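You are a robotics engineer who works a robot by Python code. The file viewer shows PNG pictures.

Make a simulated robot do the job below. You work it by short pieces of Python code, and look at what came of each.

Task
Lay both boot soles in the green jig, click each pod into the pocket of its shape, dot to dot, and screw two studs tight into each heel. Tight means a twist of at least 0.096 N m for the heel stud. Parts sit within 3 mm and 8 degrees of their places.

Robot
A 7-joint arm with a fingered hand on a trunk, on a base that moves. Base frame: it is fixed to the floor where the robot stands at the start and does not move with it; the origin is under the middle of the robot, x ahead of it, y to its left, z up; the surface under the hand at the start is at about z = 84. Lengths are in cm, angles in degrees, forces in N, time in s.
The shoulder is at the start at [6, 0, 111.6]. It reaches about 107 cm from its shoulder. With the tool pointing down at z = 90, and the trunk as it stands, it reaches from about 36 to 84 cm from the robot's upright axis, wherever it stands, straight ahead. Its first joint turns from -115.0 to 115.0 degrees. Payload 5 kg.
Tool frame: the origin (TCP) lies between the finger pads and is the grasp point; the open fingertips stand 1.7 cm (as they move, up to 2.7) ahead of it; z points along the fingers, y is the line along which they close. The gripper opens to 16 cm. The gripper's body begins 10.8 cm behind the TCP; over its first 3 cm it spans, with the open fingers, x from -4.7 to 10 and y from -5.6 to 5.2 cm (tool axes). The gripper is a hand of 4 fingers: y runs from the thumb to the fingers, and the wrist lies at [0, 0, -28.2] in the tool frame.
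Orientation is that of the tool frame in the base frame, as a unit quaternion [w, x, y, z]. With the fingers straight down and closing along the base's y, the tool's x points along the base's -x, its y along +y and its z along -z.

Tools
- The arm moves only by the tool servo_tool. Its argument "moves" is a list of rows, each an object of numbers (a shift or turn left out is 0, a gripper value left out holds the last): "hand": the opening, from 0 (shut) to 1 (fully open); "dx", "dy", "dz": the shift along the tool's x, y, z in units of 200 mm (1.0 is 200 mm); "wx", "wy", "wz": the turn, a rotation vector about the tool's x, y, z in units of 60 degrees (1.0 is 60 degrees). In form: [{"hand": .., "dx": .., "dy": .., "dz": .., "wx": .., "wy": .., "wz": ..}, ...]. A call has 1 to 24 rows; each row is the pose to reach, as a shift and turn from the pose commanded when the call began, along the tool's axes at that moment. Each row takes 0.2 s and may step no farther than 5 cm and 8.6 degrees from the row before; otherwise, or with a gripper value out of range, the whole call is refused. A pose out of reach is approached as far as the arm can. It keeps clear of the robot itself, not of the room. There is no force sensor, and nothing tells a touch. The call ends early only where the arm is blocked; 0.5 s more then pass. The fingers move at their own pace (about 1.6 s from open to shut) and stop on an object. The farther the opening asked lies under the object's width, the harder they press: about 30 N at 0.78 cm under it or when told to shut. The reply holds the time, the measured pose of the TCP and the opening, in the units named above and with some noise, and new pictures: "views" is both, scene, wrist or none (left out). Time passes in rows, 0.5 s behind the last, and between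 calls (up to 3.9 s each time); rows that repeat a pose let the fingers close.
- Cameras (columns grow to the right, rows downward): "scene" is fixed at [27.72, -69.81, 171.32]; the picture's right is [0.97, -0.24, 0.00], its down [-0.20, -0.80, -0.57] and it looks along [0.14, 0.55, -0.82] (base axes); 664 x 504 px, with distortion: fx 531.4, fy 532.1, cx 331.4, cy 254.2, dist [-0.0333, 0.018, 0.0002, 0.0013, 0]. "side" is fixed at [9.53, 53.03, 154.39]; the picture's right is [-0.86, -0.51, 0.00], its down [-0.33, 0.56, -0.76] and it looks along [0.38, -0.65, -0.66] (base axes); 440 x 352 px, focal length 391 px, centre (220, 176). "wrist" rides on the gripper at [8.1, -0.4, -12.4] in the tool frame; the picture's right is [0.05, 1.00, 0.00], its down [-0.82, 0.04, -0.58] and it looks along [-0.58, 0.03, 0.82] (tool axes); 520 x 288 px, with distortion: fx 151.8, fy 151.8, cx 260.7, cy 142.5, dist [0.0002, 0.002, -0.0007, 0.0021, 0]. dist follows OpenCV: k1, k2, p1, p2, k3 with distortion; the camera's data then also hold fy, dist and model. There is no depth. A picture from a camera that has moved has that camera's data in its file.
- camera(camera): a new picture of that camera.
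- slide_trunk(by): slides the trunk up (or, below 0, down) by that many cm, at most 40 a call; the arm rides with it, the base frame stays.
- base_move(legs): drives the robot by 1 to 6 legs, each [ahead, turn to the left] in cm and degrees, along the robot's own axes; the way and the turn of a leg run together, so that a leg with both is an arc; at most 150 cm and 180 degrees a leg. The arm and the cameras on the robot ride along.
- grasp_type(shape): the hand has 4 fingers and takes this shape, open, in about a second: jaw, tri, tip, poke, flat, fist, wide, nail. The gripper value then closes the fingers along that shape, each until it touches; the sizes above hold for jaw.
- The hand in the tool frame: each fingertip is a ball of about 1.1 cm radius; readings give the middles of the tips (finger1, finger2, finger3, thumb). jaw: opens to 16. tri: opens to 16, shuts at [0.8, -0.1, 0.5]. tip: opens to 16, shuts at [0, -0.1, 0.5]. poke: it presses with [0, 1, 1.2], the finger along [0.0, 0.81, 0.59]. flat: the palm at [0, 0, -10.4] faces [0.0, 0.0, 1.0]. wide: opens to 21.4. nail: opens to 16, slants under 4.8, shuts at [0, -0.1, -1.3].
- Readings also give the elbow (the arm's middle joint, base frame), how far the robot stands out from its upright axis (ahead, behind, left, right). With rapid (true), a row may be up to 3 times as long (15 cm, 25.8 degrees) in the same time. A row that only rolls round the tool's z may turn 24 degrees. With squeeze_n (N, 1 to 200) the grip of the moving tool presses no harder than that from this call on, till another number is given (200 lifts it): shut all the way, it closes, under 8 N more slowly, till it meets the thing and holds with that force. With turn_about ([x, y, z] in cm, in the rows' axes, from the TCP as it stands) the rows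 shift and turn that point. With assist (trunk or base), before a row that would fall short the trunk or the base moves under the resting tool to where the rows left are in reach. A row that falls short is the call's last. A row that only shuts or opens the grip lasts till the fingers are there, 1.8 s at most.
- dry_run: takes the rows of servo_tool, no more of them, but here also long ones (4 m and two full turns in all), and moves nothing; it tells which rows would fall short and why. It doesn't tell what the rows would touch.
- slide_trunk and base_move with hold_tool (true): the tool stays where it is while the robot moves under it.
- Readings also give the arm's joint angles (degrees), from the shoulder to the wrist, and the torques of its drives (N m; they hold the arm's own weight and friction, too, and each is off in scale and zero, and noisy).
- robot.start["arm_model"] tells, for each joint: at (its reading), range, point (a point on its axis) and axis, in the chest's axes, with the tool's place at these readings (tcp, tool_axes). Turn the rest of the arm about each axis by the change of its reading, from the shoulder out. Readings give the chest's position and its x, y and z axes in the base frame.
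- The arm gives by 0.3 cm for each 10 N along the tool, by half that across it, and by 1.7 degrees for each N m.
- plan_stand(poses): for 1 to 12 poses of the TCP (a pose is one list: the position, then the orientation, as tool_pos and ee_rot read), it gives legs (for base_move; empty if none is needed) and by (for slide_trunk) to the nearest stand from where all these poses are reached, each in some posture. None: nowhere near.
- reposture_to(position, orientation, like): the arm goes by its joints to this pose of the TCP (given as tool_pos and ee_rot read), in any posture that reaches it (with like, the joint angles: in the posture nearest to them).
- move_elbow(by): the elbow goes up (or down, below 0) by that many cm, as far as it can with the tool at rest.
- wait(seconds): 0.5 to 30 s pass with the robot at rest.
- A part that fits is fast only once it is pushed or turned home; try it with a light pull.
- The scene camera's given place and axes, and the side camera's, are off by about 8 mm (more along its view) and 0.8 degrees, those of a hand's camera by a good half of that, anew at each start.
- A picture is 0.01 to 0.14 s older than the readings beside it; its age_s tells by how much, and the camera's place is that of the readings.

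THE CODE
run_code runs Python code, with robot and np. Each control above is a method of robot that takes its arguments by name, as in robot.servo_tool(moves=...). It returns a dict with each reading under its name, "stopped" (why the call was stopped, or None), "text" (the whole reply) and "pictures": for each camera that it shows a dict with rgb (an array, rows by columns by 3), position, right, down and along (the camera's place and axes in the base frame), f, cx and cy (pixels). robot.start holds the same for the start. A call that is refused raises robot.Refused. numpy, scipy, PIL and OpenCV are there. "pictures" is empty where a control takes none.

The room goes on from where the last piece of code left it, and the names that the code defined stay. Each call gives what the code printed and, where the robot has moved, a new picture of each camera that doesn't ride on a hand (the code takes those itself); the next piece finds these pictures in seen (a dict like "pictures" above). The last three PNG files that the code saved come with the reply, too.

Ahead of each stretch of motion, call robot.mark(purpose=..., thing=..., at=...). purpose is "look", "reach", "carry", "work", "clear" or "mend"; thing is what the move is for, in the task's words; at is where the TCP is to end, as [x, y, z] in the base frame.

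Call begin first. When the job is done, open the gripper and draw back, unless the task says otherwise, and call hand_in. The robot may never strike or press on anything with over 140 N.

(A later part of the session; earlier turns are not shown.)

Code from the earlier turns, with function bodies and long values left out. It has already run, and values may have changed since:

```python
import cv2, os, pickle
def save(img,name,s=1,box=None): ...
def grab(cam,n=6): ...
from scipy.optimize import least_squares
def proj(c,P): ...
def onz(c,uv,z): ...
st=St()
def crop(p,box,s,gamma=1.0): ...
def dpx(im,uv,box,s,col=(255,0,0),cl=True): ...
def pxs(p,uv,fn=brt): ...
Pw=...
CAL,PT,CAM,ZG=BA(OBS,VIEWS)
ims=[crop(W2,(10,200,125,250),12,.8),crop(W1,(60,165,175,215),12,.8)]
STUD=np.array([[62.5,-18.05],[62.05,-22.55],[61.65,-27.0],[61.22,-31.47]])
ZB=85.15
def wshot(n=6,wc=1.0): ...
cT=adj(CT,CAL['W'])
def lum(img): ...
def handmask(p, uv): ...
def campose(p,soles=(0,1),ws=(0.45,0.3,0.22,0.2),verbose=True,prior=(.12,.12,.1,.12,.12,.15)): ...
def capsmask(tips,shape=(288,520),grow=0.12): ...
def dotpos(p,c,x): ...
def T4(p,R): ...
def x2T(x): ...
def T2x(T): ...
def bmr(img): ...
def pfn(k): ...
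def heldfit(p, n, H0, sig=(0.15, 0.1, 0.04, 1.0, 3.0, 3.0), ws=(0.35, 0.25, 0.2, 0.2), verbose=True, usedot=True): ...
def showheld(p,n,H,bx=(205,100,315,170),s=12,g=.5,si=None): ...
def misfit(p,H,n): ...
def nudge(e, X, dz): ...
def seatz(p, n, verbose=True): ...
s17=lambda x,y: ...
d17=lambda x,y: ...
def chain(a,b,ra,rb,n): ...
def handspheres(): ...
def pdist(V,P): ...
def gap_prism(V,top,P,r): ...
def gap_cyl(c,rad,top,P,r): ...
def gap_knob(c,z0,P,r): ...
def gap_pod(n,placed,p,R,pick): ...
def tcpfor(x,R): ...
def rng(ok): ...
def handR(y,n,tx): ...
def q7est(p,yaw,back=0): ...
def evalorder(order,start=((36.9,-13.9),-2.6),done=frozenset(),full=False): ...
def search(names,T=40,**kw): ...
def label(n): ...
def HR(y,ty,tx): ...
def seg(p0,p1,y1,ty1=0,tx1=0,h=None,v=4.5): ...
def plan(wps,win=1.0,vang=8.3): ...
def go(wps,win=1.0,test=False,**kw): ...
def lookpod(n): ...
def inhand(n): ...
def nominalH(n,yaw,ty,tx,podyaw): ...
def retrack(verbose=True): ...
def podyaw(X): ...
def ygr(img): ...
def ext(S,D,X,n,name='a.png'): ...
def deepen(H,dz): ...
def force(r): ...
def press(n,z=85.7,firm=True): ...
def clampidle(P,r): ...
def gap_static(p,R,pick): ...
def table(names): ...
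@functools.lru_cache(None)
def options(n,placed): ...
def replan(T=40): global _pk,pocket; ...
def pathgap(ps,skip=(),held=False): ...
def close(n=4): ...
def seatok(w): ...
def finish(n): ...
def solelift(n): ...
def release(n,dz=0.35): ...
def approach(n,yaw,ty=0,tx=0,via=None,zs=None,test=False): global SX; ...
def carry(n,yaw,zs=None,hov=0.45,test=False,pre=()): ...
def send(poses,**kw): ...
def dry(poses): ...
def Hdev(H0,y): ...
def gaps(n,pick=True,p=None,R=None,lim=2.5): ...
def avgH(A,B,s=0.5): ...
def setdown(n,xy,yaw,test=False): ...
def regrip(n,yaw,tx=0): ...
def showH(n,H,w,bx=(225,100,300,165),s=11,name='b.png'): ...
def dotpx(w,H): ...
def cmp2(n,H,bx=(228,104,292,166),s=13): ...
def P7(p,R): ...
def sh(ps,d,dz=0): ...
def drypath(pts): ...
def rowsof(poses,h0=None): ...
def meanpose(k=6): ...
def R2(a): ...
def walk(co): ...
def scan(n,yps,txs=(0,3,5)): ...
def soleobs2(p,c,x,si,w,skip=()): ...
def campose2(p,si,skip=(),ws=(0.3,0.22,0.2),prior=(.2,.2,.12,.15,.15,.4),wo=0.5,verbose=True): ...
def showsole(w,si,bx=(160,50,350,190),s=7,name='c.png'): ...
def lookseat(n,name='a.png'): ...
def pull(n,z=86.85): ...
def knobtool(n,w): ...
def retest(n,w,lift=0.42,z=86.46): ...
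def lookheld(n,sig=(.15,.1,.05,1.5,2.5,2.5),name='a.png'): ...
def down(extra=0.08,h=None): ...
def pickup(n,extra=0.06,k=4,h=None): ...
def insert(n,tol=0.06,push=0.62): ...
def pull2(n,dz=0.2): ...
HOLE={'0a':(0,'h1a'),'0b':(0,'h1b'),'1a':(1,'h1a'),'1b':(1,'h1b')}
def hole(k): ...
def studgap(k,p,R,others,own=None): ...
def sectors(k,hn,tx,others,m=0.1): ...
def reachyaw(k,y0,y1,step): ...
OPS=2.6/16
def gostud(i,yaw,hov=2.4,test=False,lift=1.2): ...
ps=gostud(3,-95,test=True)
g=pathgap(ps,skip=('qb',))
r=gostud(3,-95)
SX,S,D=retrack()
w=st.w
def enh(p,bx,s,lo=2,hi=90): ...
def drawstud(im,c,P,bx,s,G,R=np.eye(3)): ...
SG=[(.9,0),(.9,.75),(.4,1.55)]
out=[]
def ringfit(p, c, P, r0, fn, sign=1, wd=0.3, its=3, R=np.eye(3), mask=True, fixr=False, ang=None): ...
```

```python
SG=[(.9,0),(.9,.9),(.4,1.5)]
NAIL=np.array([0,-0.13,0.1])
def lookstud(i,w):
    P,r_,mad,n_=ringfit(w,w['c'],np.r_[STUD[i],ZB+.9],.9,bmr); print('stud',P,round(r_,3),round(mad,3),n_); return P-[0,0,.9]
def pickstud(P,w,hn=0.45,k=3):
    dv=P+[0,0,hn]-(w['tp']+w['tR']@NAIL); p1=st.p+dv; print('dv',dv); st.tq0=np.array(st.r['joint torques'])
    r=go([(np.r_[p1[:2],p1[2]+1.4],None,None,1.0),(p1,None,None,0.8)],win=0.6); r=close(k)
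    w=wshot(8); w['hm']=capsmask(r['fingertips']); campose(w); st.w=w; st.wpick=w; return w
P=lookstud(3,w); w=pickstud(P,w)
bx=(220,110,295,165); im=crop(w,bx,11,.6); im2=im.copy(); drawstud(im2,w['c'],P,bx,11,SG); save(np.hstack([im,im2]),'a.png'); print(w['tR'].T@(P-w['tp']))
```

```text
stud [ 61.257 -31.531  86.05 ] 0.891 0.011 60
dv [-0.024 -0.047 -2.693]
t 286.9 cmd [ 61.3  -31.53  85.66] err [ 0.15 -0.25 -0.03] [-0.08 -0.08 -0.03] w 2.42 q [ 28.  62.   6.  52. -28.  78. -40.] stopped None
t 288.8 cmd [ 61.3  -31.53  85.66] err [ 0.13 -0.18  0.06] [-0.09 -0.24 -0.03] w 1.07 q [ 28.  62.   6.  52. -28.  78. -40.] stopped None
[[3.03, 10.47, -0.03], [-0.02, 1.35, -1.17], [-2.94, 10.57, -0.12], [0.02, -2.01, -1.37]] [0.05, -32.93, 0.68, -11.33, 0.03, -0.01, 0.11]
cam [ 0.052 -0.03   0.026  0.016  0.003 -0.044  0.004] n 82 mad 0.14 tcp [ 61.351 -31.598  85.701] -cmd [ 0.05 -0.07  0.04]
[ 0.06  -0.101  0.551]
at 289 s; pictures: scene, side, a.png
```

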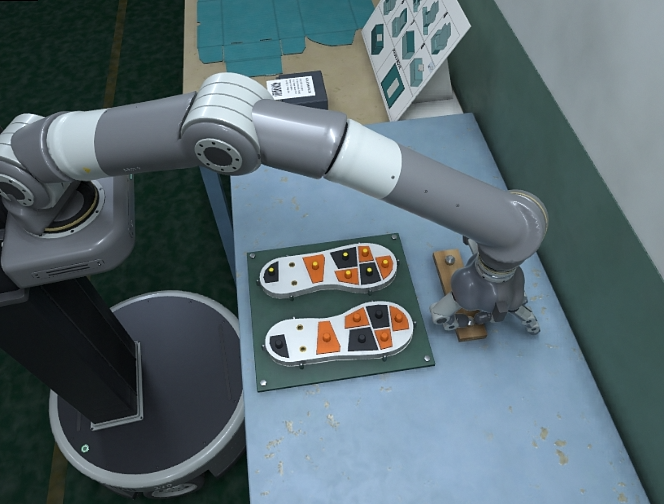

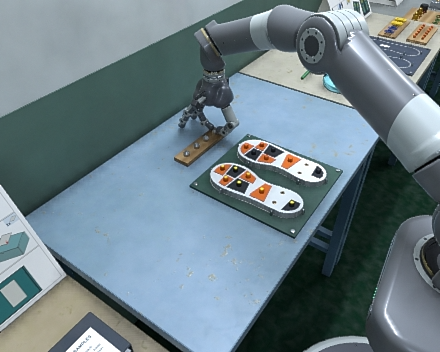

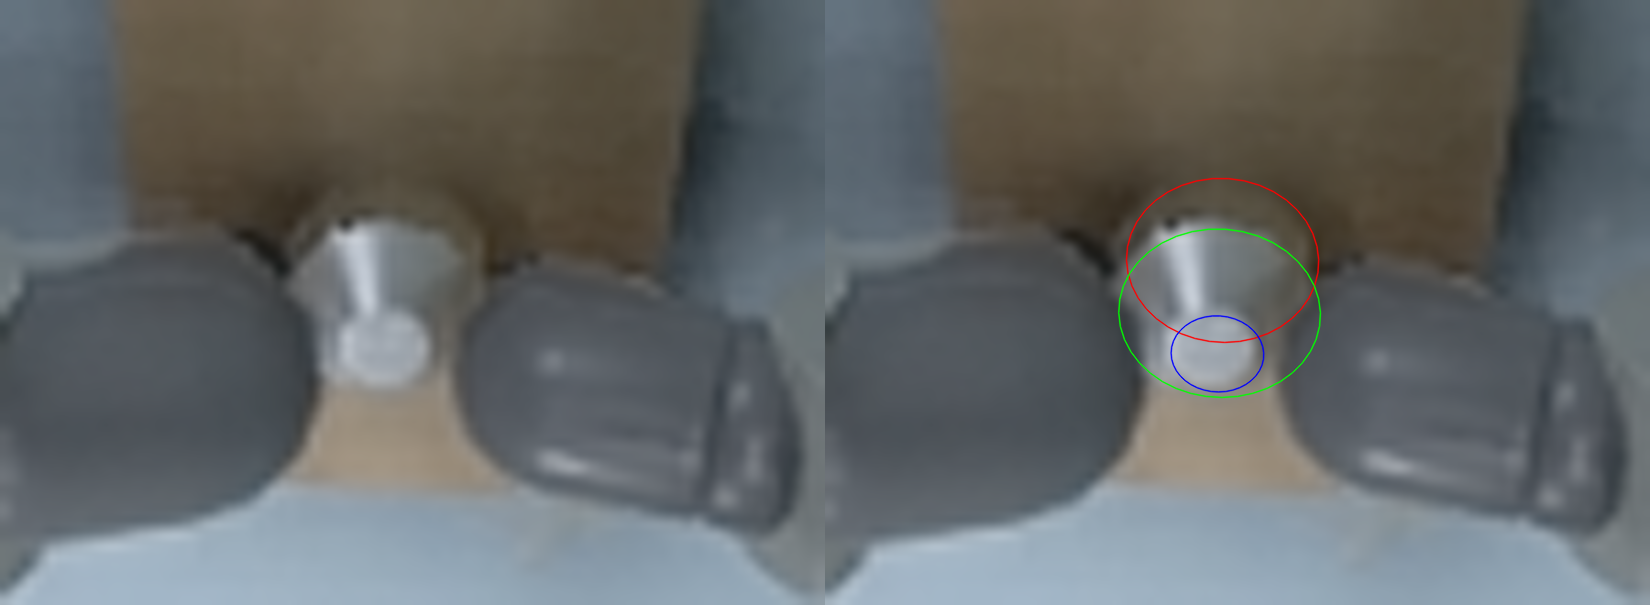

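```python
def studtool(w,B0,verbose=True):
    # stud's base point in the tool frame; the depth B0[2] is taken as known
    Ru=np.diag([1,-1,-1.]); top,r1,m1,n1=ringfit(w,cT,B0-[0,0,1.5],.4,lum,1,.2,R=Ru,mask=False,fixr=True)
    if verbose: print('top',top,round(m1,3))
    return top+[0,0,1.5]
B=studtool(w,np.array([0.12,-0.16,0.55])); st.B=B
def carrystud(k,yaw,hov=1.7,test=False):
    Ra=HR(yaw,0,0); hv=hole(k)+[0,0,hov]-Ra@st.B; zs=90.4; p0=np.r_[st.p[:2],zs]
    wp=[(st.p+[0,0,1.6],None,None,0.8),(p0,None,None,2.4)]+seg(p0,np.r_[hv[:2],zs],yaw,0,0)+[(hv,None,None,1.2)]
    if test: return go(wp,test=True)
    robot.mark(purpose='carry',thing='heel stud',at=[float(a) for a in hv-[0,0,hov-0.7]])
    r=go(wp); st.yaw=yaw; st.tq0=np.array(r['joint torques']); print(r['fingertips'],r['joint torques']); return r
ps=carrystud('1b',-172,test=True); g=pathgap(ps); print(g)
assert all(v[0]>0.3 for v in g.values())
r=carrystud('1b',-172)
w=wshot(10); w['hm']=capsmask(r['fingertips']); campose2(w,1); st.w=w; showsole(w,1); B2=studtool(w,st.B)
S=grab('scene',10); D=grab('side',10); Pw=w['tp']+w['tR']@B2; print(Pw-hole('1b'))
ims=[]
for p_,c_,s_,h_ in((w,w['c'],10,30),(S,CAM['S'],15,20),(D,CAM['D'],20,15)):
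    u=proj(c_,Pw).round().astype(int); bx=(u[0]-h_,u[1]-h_,u[0]+h_,u[1]+h_); im=crop(p_,bx,s_,.7); im2=im.copy(); drawstud(im2,c_,Pw,bx,s_,SG+[(.28,-.8)]); ims.append(np.vstack([im,im2]))
save(np.hstack(ims),'a.png')
```

```text
top [ 0.118 -0.183 -0.95 ] 0.009
16 {} every row is in reach
{'blockh': (-0.33, 0)}
Traceback (most recent call last):
  File "code181", line 14, in <module>
    assert all(v[0]>0.3 for v in g.values())
           ~~~^^^^^^^^^^^^^^^^^^^^^^^^^^^^^^
AssertionError
at 289 s; pictures: scene, side
```

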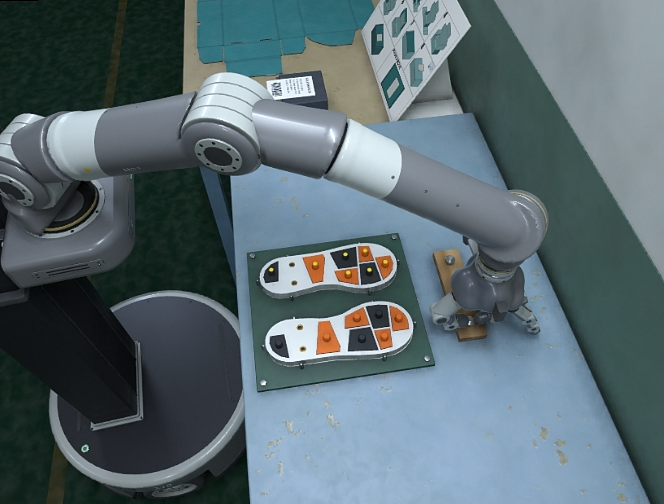

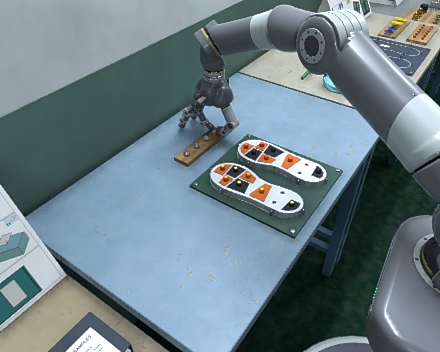

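```python
STUD0=STUD.copy(); STUD[3]=[200,200]; st.B=B
ps=carrystud('1b',-172,test=True); g=pathgap(ps); print(g)
assert all(v[0]>0.3 for v in g.values())
r=carrystud('1b',-172)
w=wshot(10); w['hm']=capsmask(r['fingertips']); campose2(w,1); st.w=w; showsole(w,1); B2=studtool(w,st.B)
S=grab('scene',10); D=grab('side',10); Pw=w['tp']+w['tR']@B2; print(Pw-hole('1b'))
def showstud(Pw,w,S,D,name='a.png',G=None):
    ims=[]
    for p_,c_,s_,h_ in((w,w['c'],10,27),(S,CAM['S'],15,18),(D,CAM['D'],18,15)):
        u=proj(c_,Pw+[0,0,.5]).round().astype(int); bx=(u[0]-h_,u[1]-h_,u[0]+h_,u[1]+h_); im=crop(p_,bx,s_,.7); im2=im.copy(); drawstud(im2,c_,Pw,bx,s_,G or SG+[(.28,-.8)]); ims.append(np.vstack([im,im2]))
    save(np.hstack(ims),name)
showstud(Pw,w,S,D)
```

```text
16 {} every row is in reach
{'blockh': (1.04, 0)}
t 292.4 cmd [ 31.31 -25.89  88.6 ] err [ 0.03 -0.04 -0.11] [ 0.22  0.13 -0.09] w 1.07 q [ 27.  22. -10. 121.  -5.  43.  30.] stopped None
[[2.94, 10.14, 0.15], [-0.02, 1.35, -1.17], [-3.02, 10.09, 0.1], [-0.01, -1.85, -1.33]] [0.19, -19.77, -1.1, -8.67, -0.08, -0.09, 0.09]
cam2 [-0.039 -0.118  0.063 -0.028 -0.024  0.2   -0.029 -0.193] n 130 95 mad 0.1 0.43 tcp [ 31.477 -25.85   88.487] -cmd [ 0.16  0.04 -0.11]
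top [ 0.315 -0.136 -0.95 ] 0.023
[0.364 0.022 1.586]
at 292 s; pictures: scene, side, c.png, a.png
```

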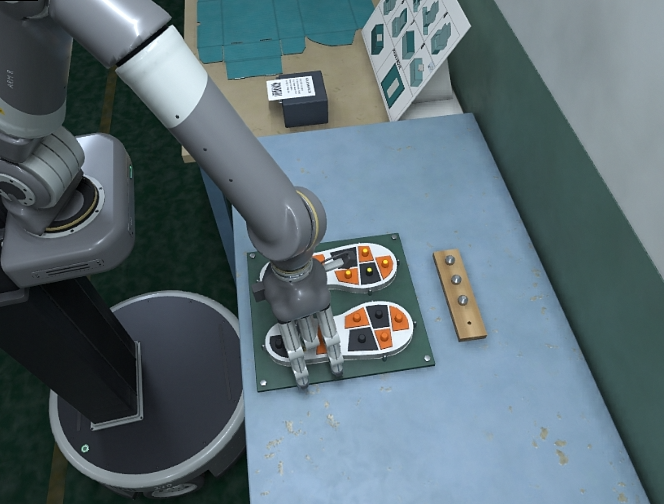

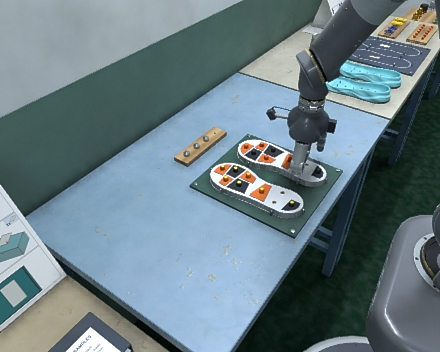

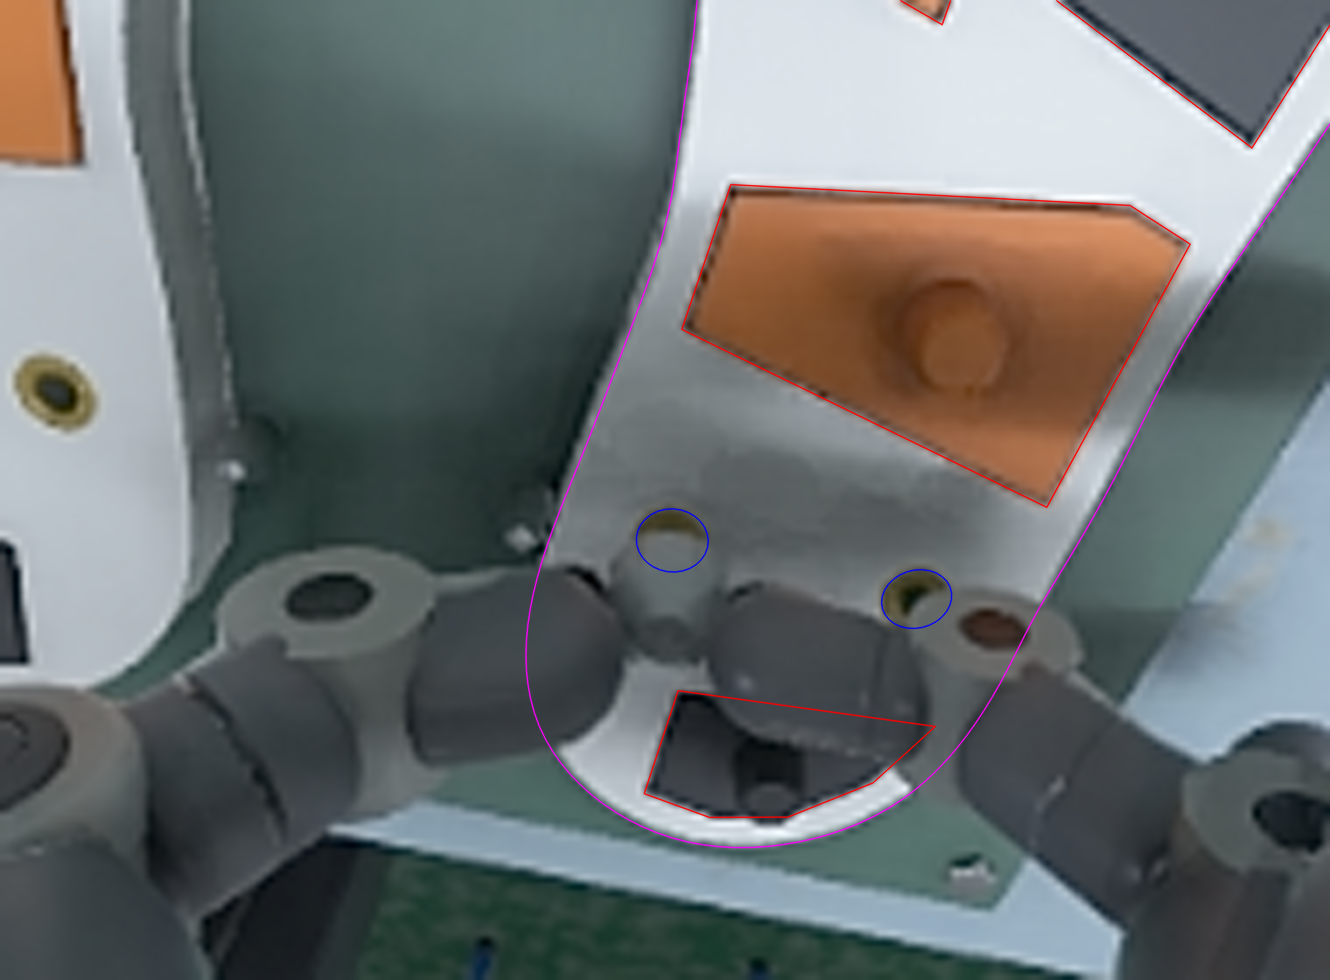

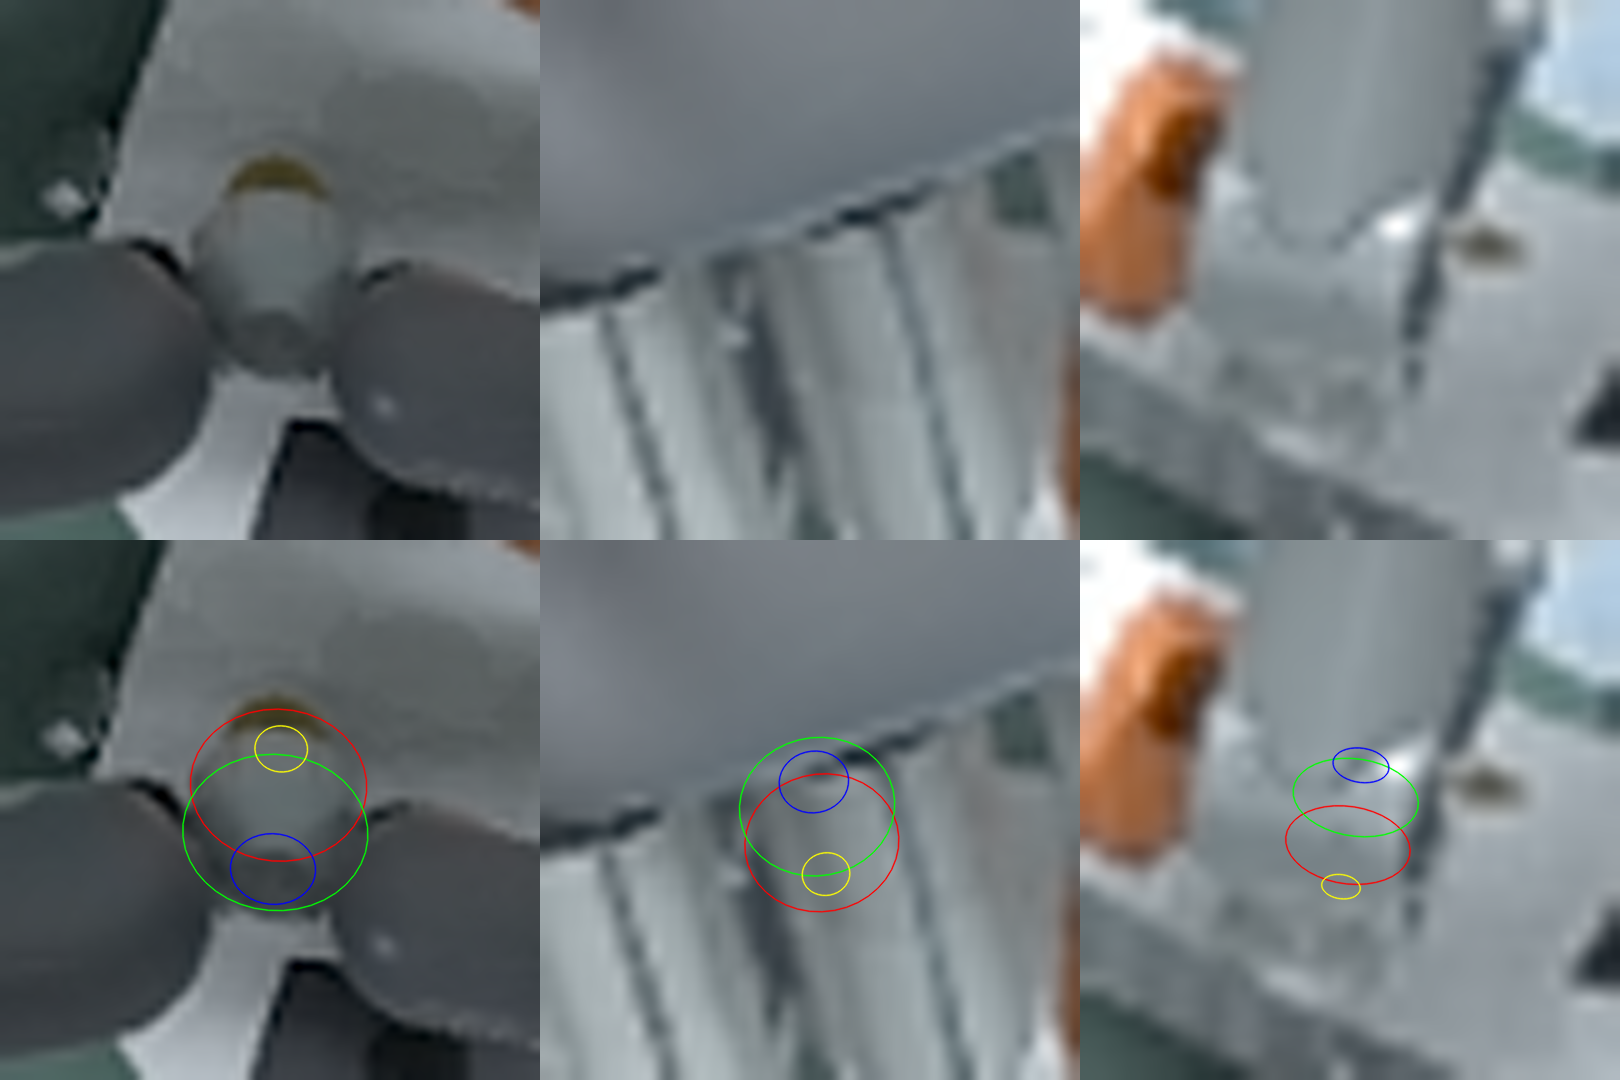

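```python
Ru=np.diag([1,-1,-1.]); bx=(240,118,272,150); s=25
def ybr(img): return (img[...,0]+img[...,1])/2-img[...,2]
top=ringfit(w,cT,st.B-[0,0,1.5],.4,lum,-1,.15,R=Ru,mask=False,fixr=True,ang=np.arange(-70,71,6)); print(top)
bot=ringfit(w,cT,st.B,.9,ybr,-1,.2,R=Ru,mask=False,fixr=True,ang=np.arange(-24,25,4)); print(bot)
near=ringfit(w,cT,st.B-[0,0,.9],.9,lum,-1,.2,R=Ru,mask=False,fixr=True,ang=np.arange(150,211,4)); print(near)
near0=ringfit(st.wpick,cT,st.B-[0,0,.9],.9,bmr,1,.2,R=Ru,mask=False,fixr=True,ang=np.r_[np.arange(150,211,4),np.arange(-50,51,5)]); print(near0)
a0=np.degrees(np.arctan2(w['tR'][1,0],w['tR'][0,0]))
ins=ringfit(w,w['c'],hole('1b'),.55,ybr,1,.2,mask=False,fixr=True,ang=a0+np.arange(-55,56,5)); print(ins,hole('1b'))
print(ringfit(w,w['c'],hole('0b'),.55,ybr,1,.2,mask=False),hole('0b'))
ims=[]
for p_ in(st.wpick,w):
    im=enh(p_,bx,s,2,92); drawstud(im,cT,st.B,bx,s,SG,Ru); ims.append(im)
save(np.hstack(ims),'a.png')
```

```text
(array([ 0.126, -0.166, -0.95 ]), np.float64(0.3999727578868864), np.float64(0.01139348810948787), np.int64(21))
(array([ 0.111, -0.08 ,  0.55 ]), np.float64(0.8999951649091367), np.float64(0.02612609483813827), np.int64(13))
(array([ 0.186, -0.001, -0.35 ]), np.float64(0.8999960204693123), np.float64(0.00855185903441169), np.int64(16))
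(array([ 0.116, -0.125, -0.35 ]), np.float64(0.8995836134055922), np.float64(0.016171080810928495), np.int64(37))
(array([ 31.436, -25.648,  86.35 ]), np.float64(0.5500276621984168), np.float64(0.004391427518469493), np.int64(23)) [ 31.406 -25.695  86.35 ]
(array([ 32.231, -16.359,  86.364]), np.float64(0.5744670270910307), np.float64(0.013516668949678734), np.int64(60)) [ 32.216 -16.289  86.364]
at 292 s; pictures: a.png
```

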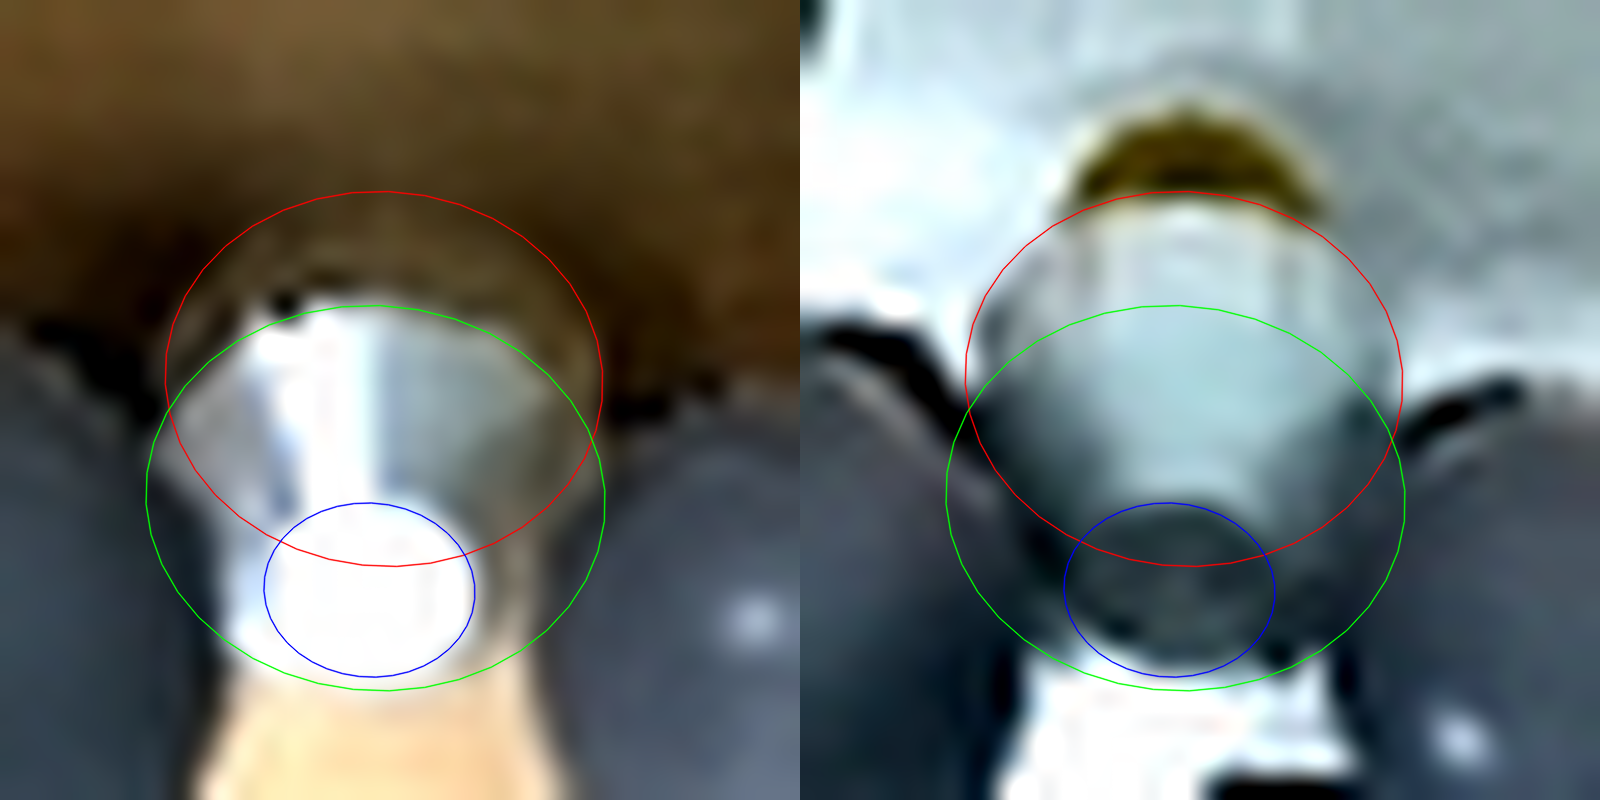

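```python
st.B=np.array([0.11,-0.11,0.55]); HO=np.array([31.415,-25.66,86.35]); st.HO=HO-hole('1b')
Pw=w['tp']+w['tR']@st.B; e=HO-Pw; print(e)
p1=st.p+e+[0,0,0.85]; robot.mark(purpose='work',thing='heel stud',at=[float(a) for a in p1-[0,0,.85]])
r=send([(p1+[0,0,.45],st.R,0.),(p1+[0,0,.2],st.R,0.),(p1,st.R,0.)]); print('F',round(force(r),1),r['fingertips'])
def studlook(k,name='a.png',other=None):
    si=HOLE[k][0]; w=wshot(8); w['hm']=capsmask(st.r['fingertips']); campose2(w,si,prior=(.3,.3,.25,.25,.25,.6)); st.w=w
    Pw=w['tp']+w['tR']@st.B; print('stud (as gripped) from hole',(Pw-hole(k)-st.HO).round(3))
    bx=(236,116,276,152); im=enh(w,bx,20,2,92); im2=im.copy(); drawstud(im2,cT,st.B,bx,20,SG,Ru); t=np.linspace(0,2*np.pi,40); dpx(im2,proj(w['c'],hole(k)+st.HO+.575*np.c_[np.cos(t),np.sin(t),0*t]),bx,20,(255,255,0))
    save(np.hstack([im,im2]),name); return w
w=studlook('1b')
```

```text
[-0.155  0.066 -1.587]
t 293.5 cmd [ 31.16 -25.83  87.86] err [ 0.22 -0.07 -0.1 ] [ 0.11  0.12 -0.09] w 1.07 q [ 27.  23. -10. 122.  -4.  42.  30.] stopped None
F 0.8 [[2.94, 10.14, 0.15], [-0.02, 1.35, -1.17], [-3.02, 10.09, 0.1], [-0.01, -1.85, -1.33]]
cam2 [-0.037 -0.089  0.04  -0.06   0.005  0.161 -0.036 -0.193] n 127 89 mad 0.1 0.4 tcp [ 31.274 -25.792  87.767] -cmd [ 0.11  0.04 -0.1 ]
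stud (as gripped) from hole [-0.048 -0.007  0.867]
at 293 s; pictures: scene, side, a.png
```

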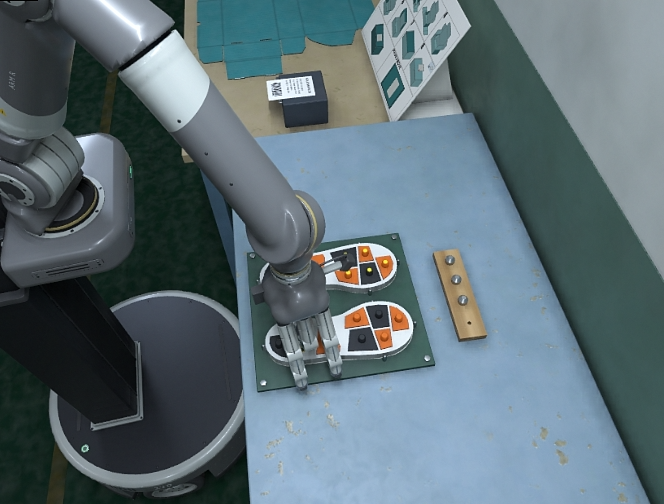

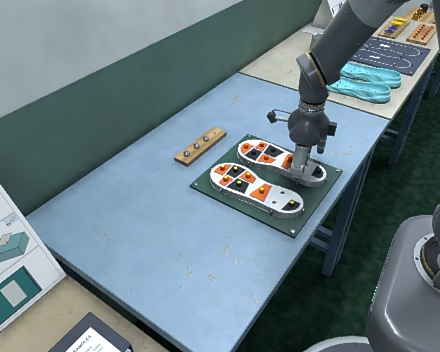

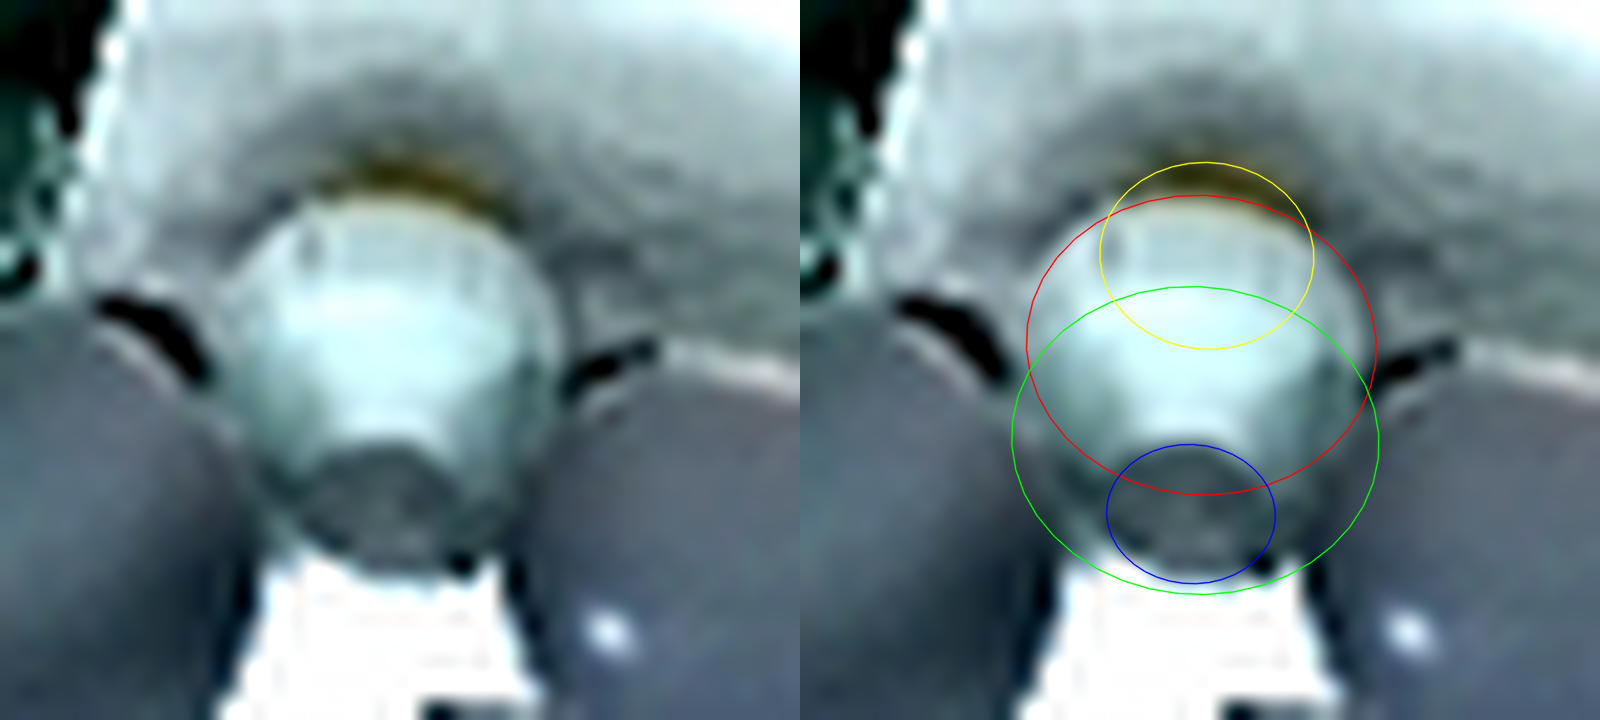

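```python
st.B=np.array([0.11,-0.135,0.55]); e=hole('1b')+st.HO-(w['tp']+w['tR']@st.B); print(e)
p1=st.p+e+[0,0,0.45]
r=send([(np.r_[p1[:2],st.p[2]-.1],st.R,0.),(p1+[0,0,.15],st.R,0.),(p1,st.R,0.)]); print('F',round(force(r),1),r['fingertips']); w=studlook('1b')
```

```text
[ 0.052 -0.017 -0.867]
t 294.5 cmd [ 31.21 -25.84  87.45] err [ 0.22 -0.07 -0.06] [ 0.22  0.13 -0.09] w 1.06 q [ 27.  24. -10. 122.  -4.  41.  30.] stopped None
F 1.3 [[2.96, 10.42, -0.01], [-0.02, 1.35, -1.17], [-2.98, 10.36, 0.0], [-0.01, -1.85, -1.33]]
cam2 [ 0.019  0.055  0.188 -0.013  0.     0.096 -0.036 -0.198] n 127 90 mad 0.07 0.35 tcp [ 31.3   -25.825  87.352] -cmd [ 0.09  0.02 -0.1 ]
stud (as gripped) from hole [-0.025 -0.015  0.452]
at 294 s; pictures: scene, side, a.png
```

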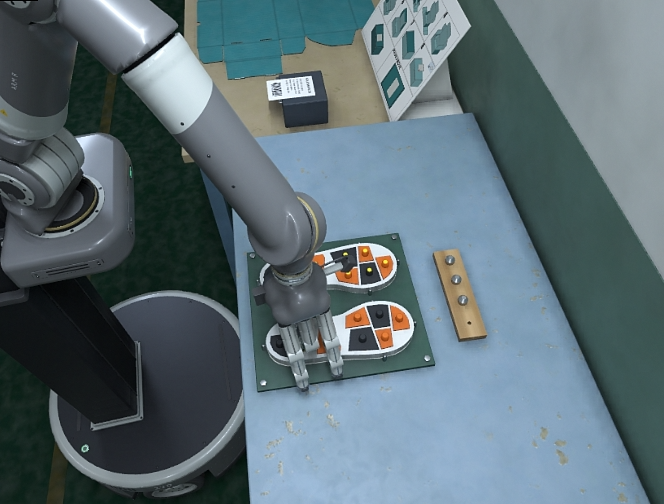

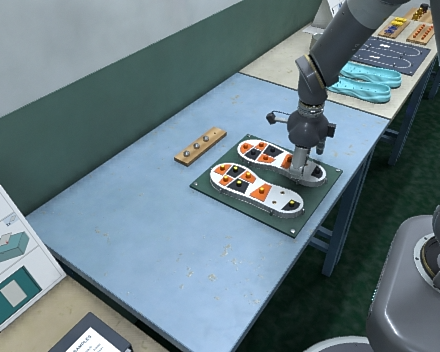

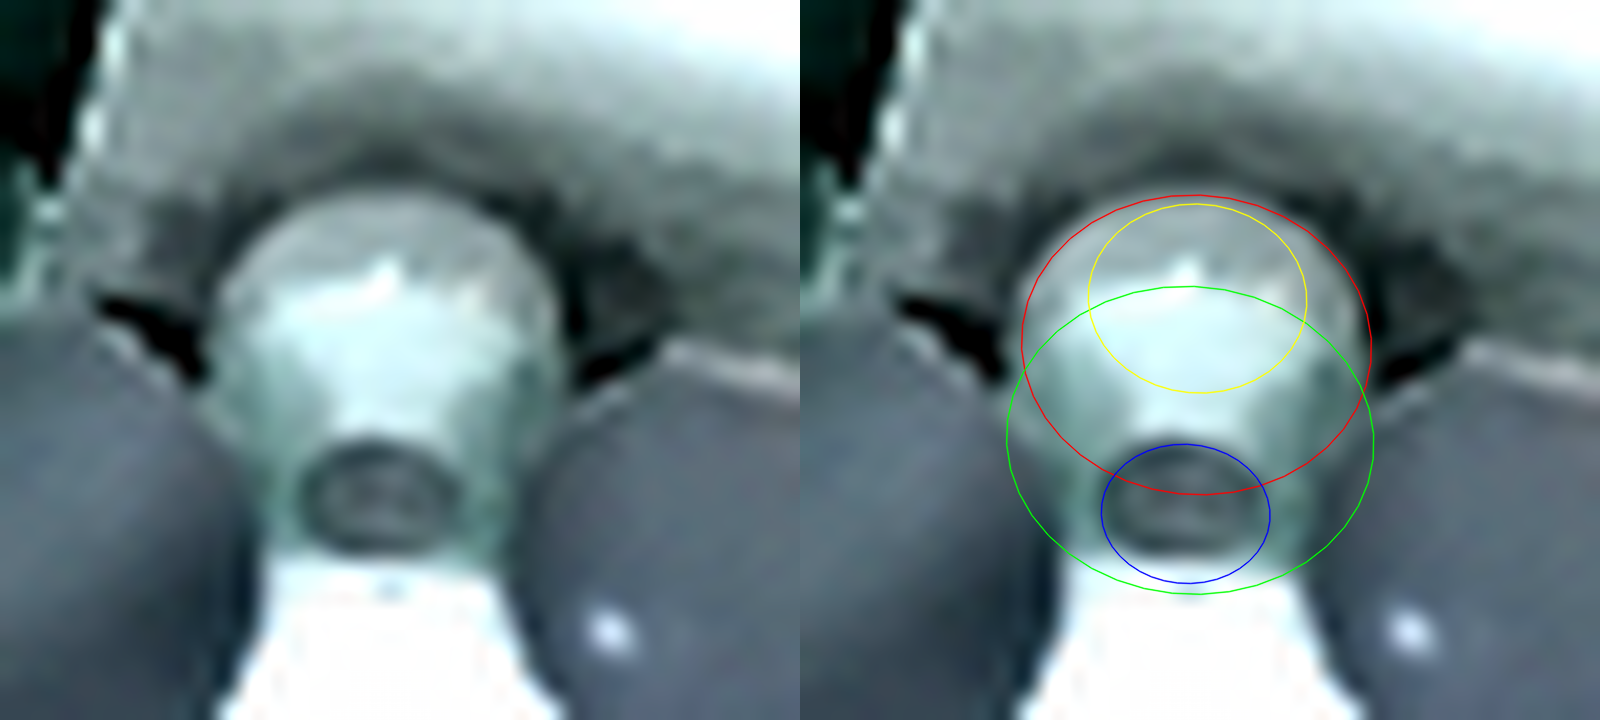

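```python
p1=st.p+[0.02,0,-0.25]
r=send([((st.p+p1)/2,st.R,0.),(p1,st.R,0.)]); print('F',round(force(r),1),r['fingertips'],r['joint torques']); w=studlook('1b')
```

```text
t 295.3 cmd [ 31.23 -25.84  87.2 ] err [ 0.2  -0.08  0.16] [ 0.11  0.01 -0.09] w 1.05 q [ 27.  24. -10. 122.  -4.  41.  30.] stopped None
F 6.8 [[3.0, 10.1, 0.2], [-0.02, 1.35, -1.17], [-3.0, 10.23, 0.11], [-0.01, -1.85, -1.33]] [0.41, -16.93, -1.55, -6.58, -0.25, 0.23, 0.12]
cam2 [ 0.017  0.09   0.15  -0.023  0.012  0.119 -0.044 -0.191] n 127 91 mad 0.08 0.35 tcp [ 31.294 -25.836  87.321] -cmd [0.06 0.01 0.12]
stud (as gripped) from hole [-0.03  -0.027  0.421]
at 295 s; pictures: scene, side, a.png
```

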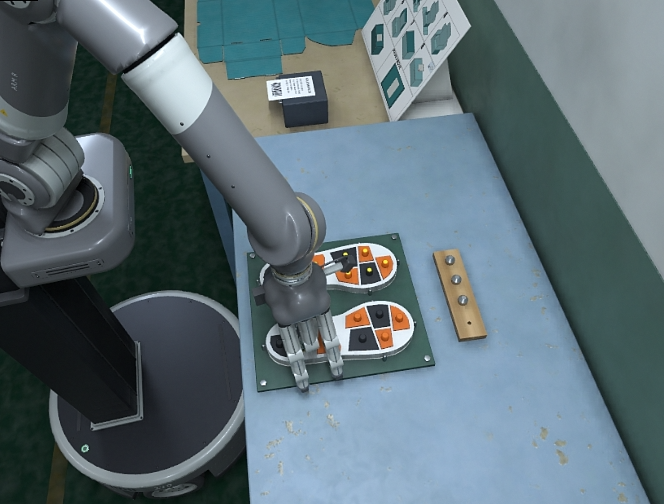

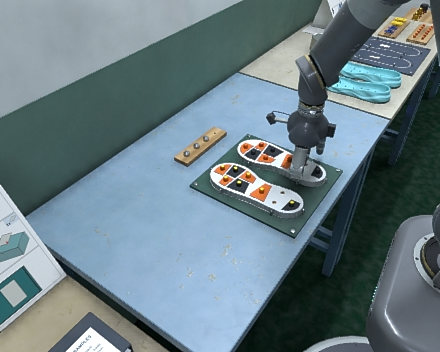

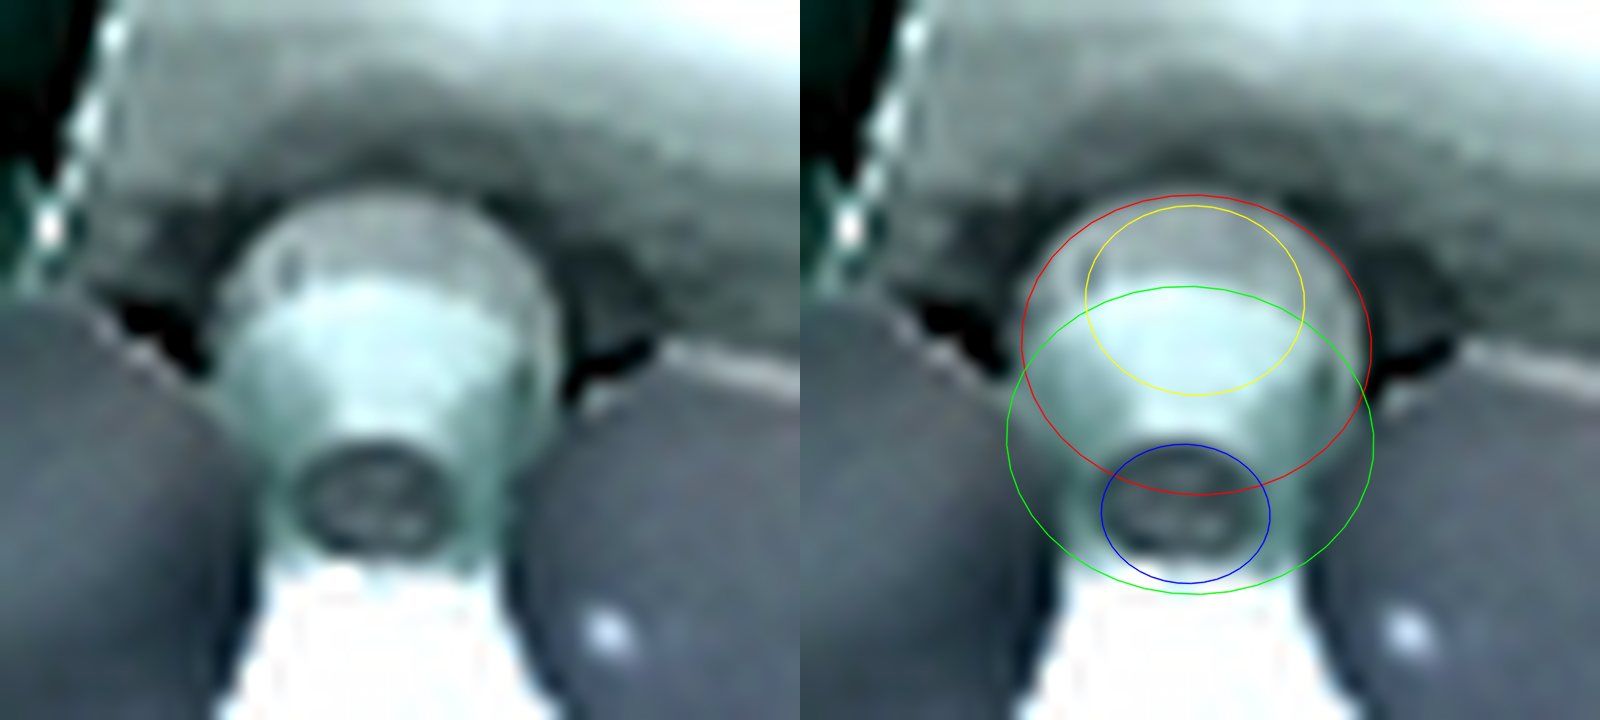

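```python
def turnposes(y1,dz=0,step=20,h=None,p0=None,y0=None,dxy=(0,0)):
    y0=st.yaw if y0 is None else y0; p0=st.p if p0 is None else p0; h=st.h if h is None else h
    C=p0+HR(y0,0,st.tx)@np.r_[st.B[:2],0]; n=int(np.ceil(abs(y1-y0)/step+0.6)); wgt=np.ones(n); wgt[[0,-1]]=0.7 if n>2 else 1; ss=np.cumsum(wgt)/wgt.sum()
    return [(C-HR(y0+(y1-y0)*s,0,st.tx)@np.r_[st.B[:2],0]+np.r_[np.array(dxy)*s,dz*s],HR(y0+(y1-y0)*s,0,st.tx),h) for s in ss]
def turn(y1,dz=0,step=20,**kw):
    ps=turnposes(y1,dz,step); t=dry(ps); assert 'every row' in t,t
    r=send(ps,rapid=True,**kw); st.yaw=y1; print('F',round(force(r),1),r['fingertips'],r['joint torques']); return r
st.B=np.array([0.16,-0.15,0.55]); st.turned=0
for y in range(-172,-304,-12): 
    Ra=HR(y,0,0); print(y,round(min(studgap('1b',hole('1b')+[0,0,.35]-Ra@st.B,Ra,[]).values()),2),end='; ')
r=turn(-302,step=15); st.turned+=130; w=studlook('1b'); showsole(w,1)
```

```text
-172 1.16; -184 1.19; -196 1.19; -208 1.13; -220 0.65; -232 0.38; -244 0.4; -256 0.67; -268 1.14; -280 1.08; -292 0.48; t 297.8 cmd [ 31.33 -25.46  87.2 ] err [ 0.04 -0.12  0.1 ] [ 0.11 -0.2  -0.36] w 0.99 q [ -1.  30. -42. 122.  20.  46. 138.] stopped None
F 8.4 [[3.0, 10.1, 0.2], [-0.02, 1.35, -1.17], [-2.94, 9.99, 0.25], [-0.01, -1.85, -1.33]] [0.48, -15.81, -4.12, -6.94, 0.03, -0.07, 0.08]
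cam2 [ 0.159 -0.032 -0.072 -0.034 -0.026  0.46  -0.091 -0.149] n 137 120 mad 0.11 0.42 tcp [ 31.287 -25.455  87.294] -cmd [-0.04  0.    0.1 ]
stud (as gripped) from hole [-0.088 -0.008  0.393]
at 298 s; pictures: scene, side, a.png, c.png
```

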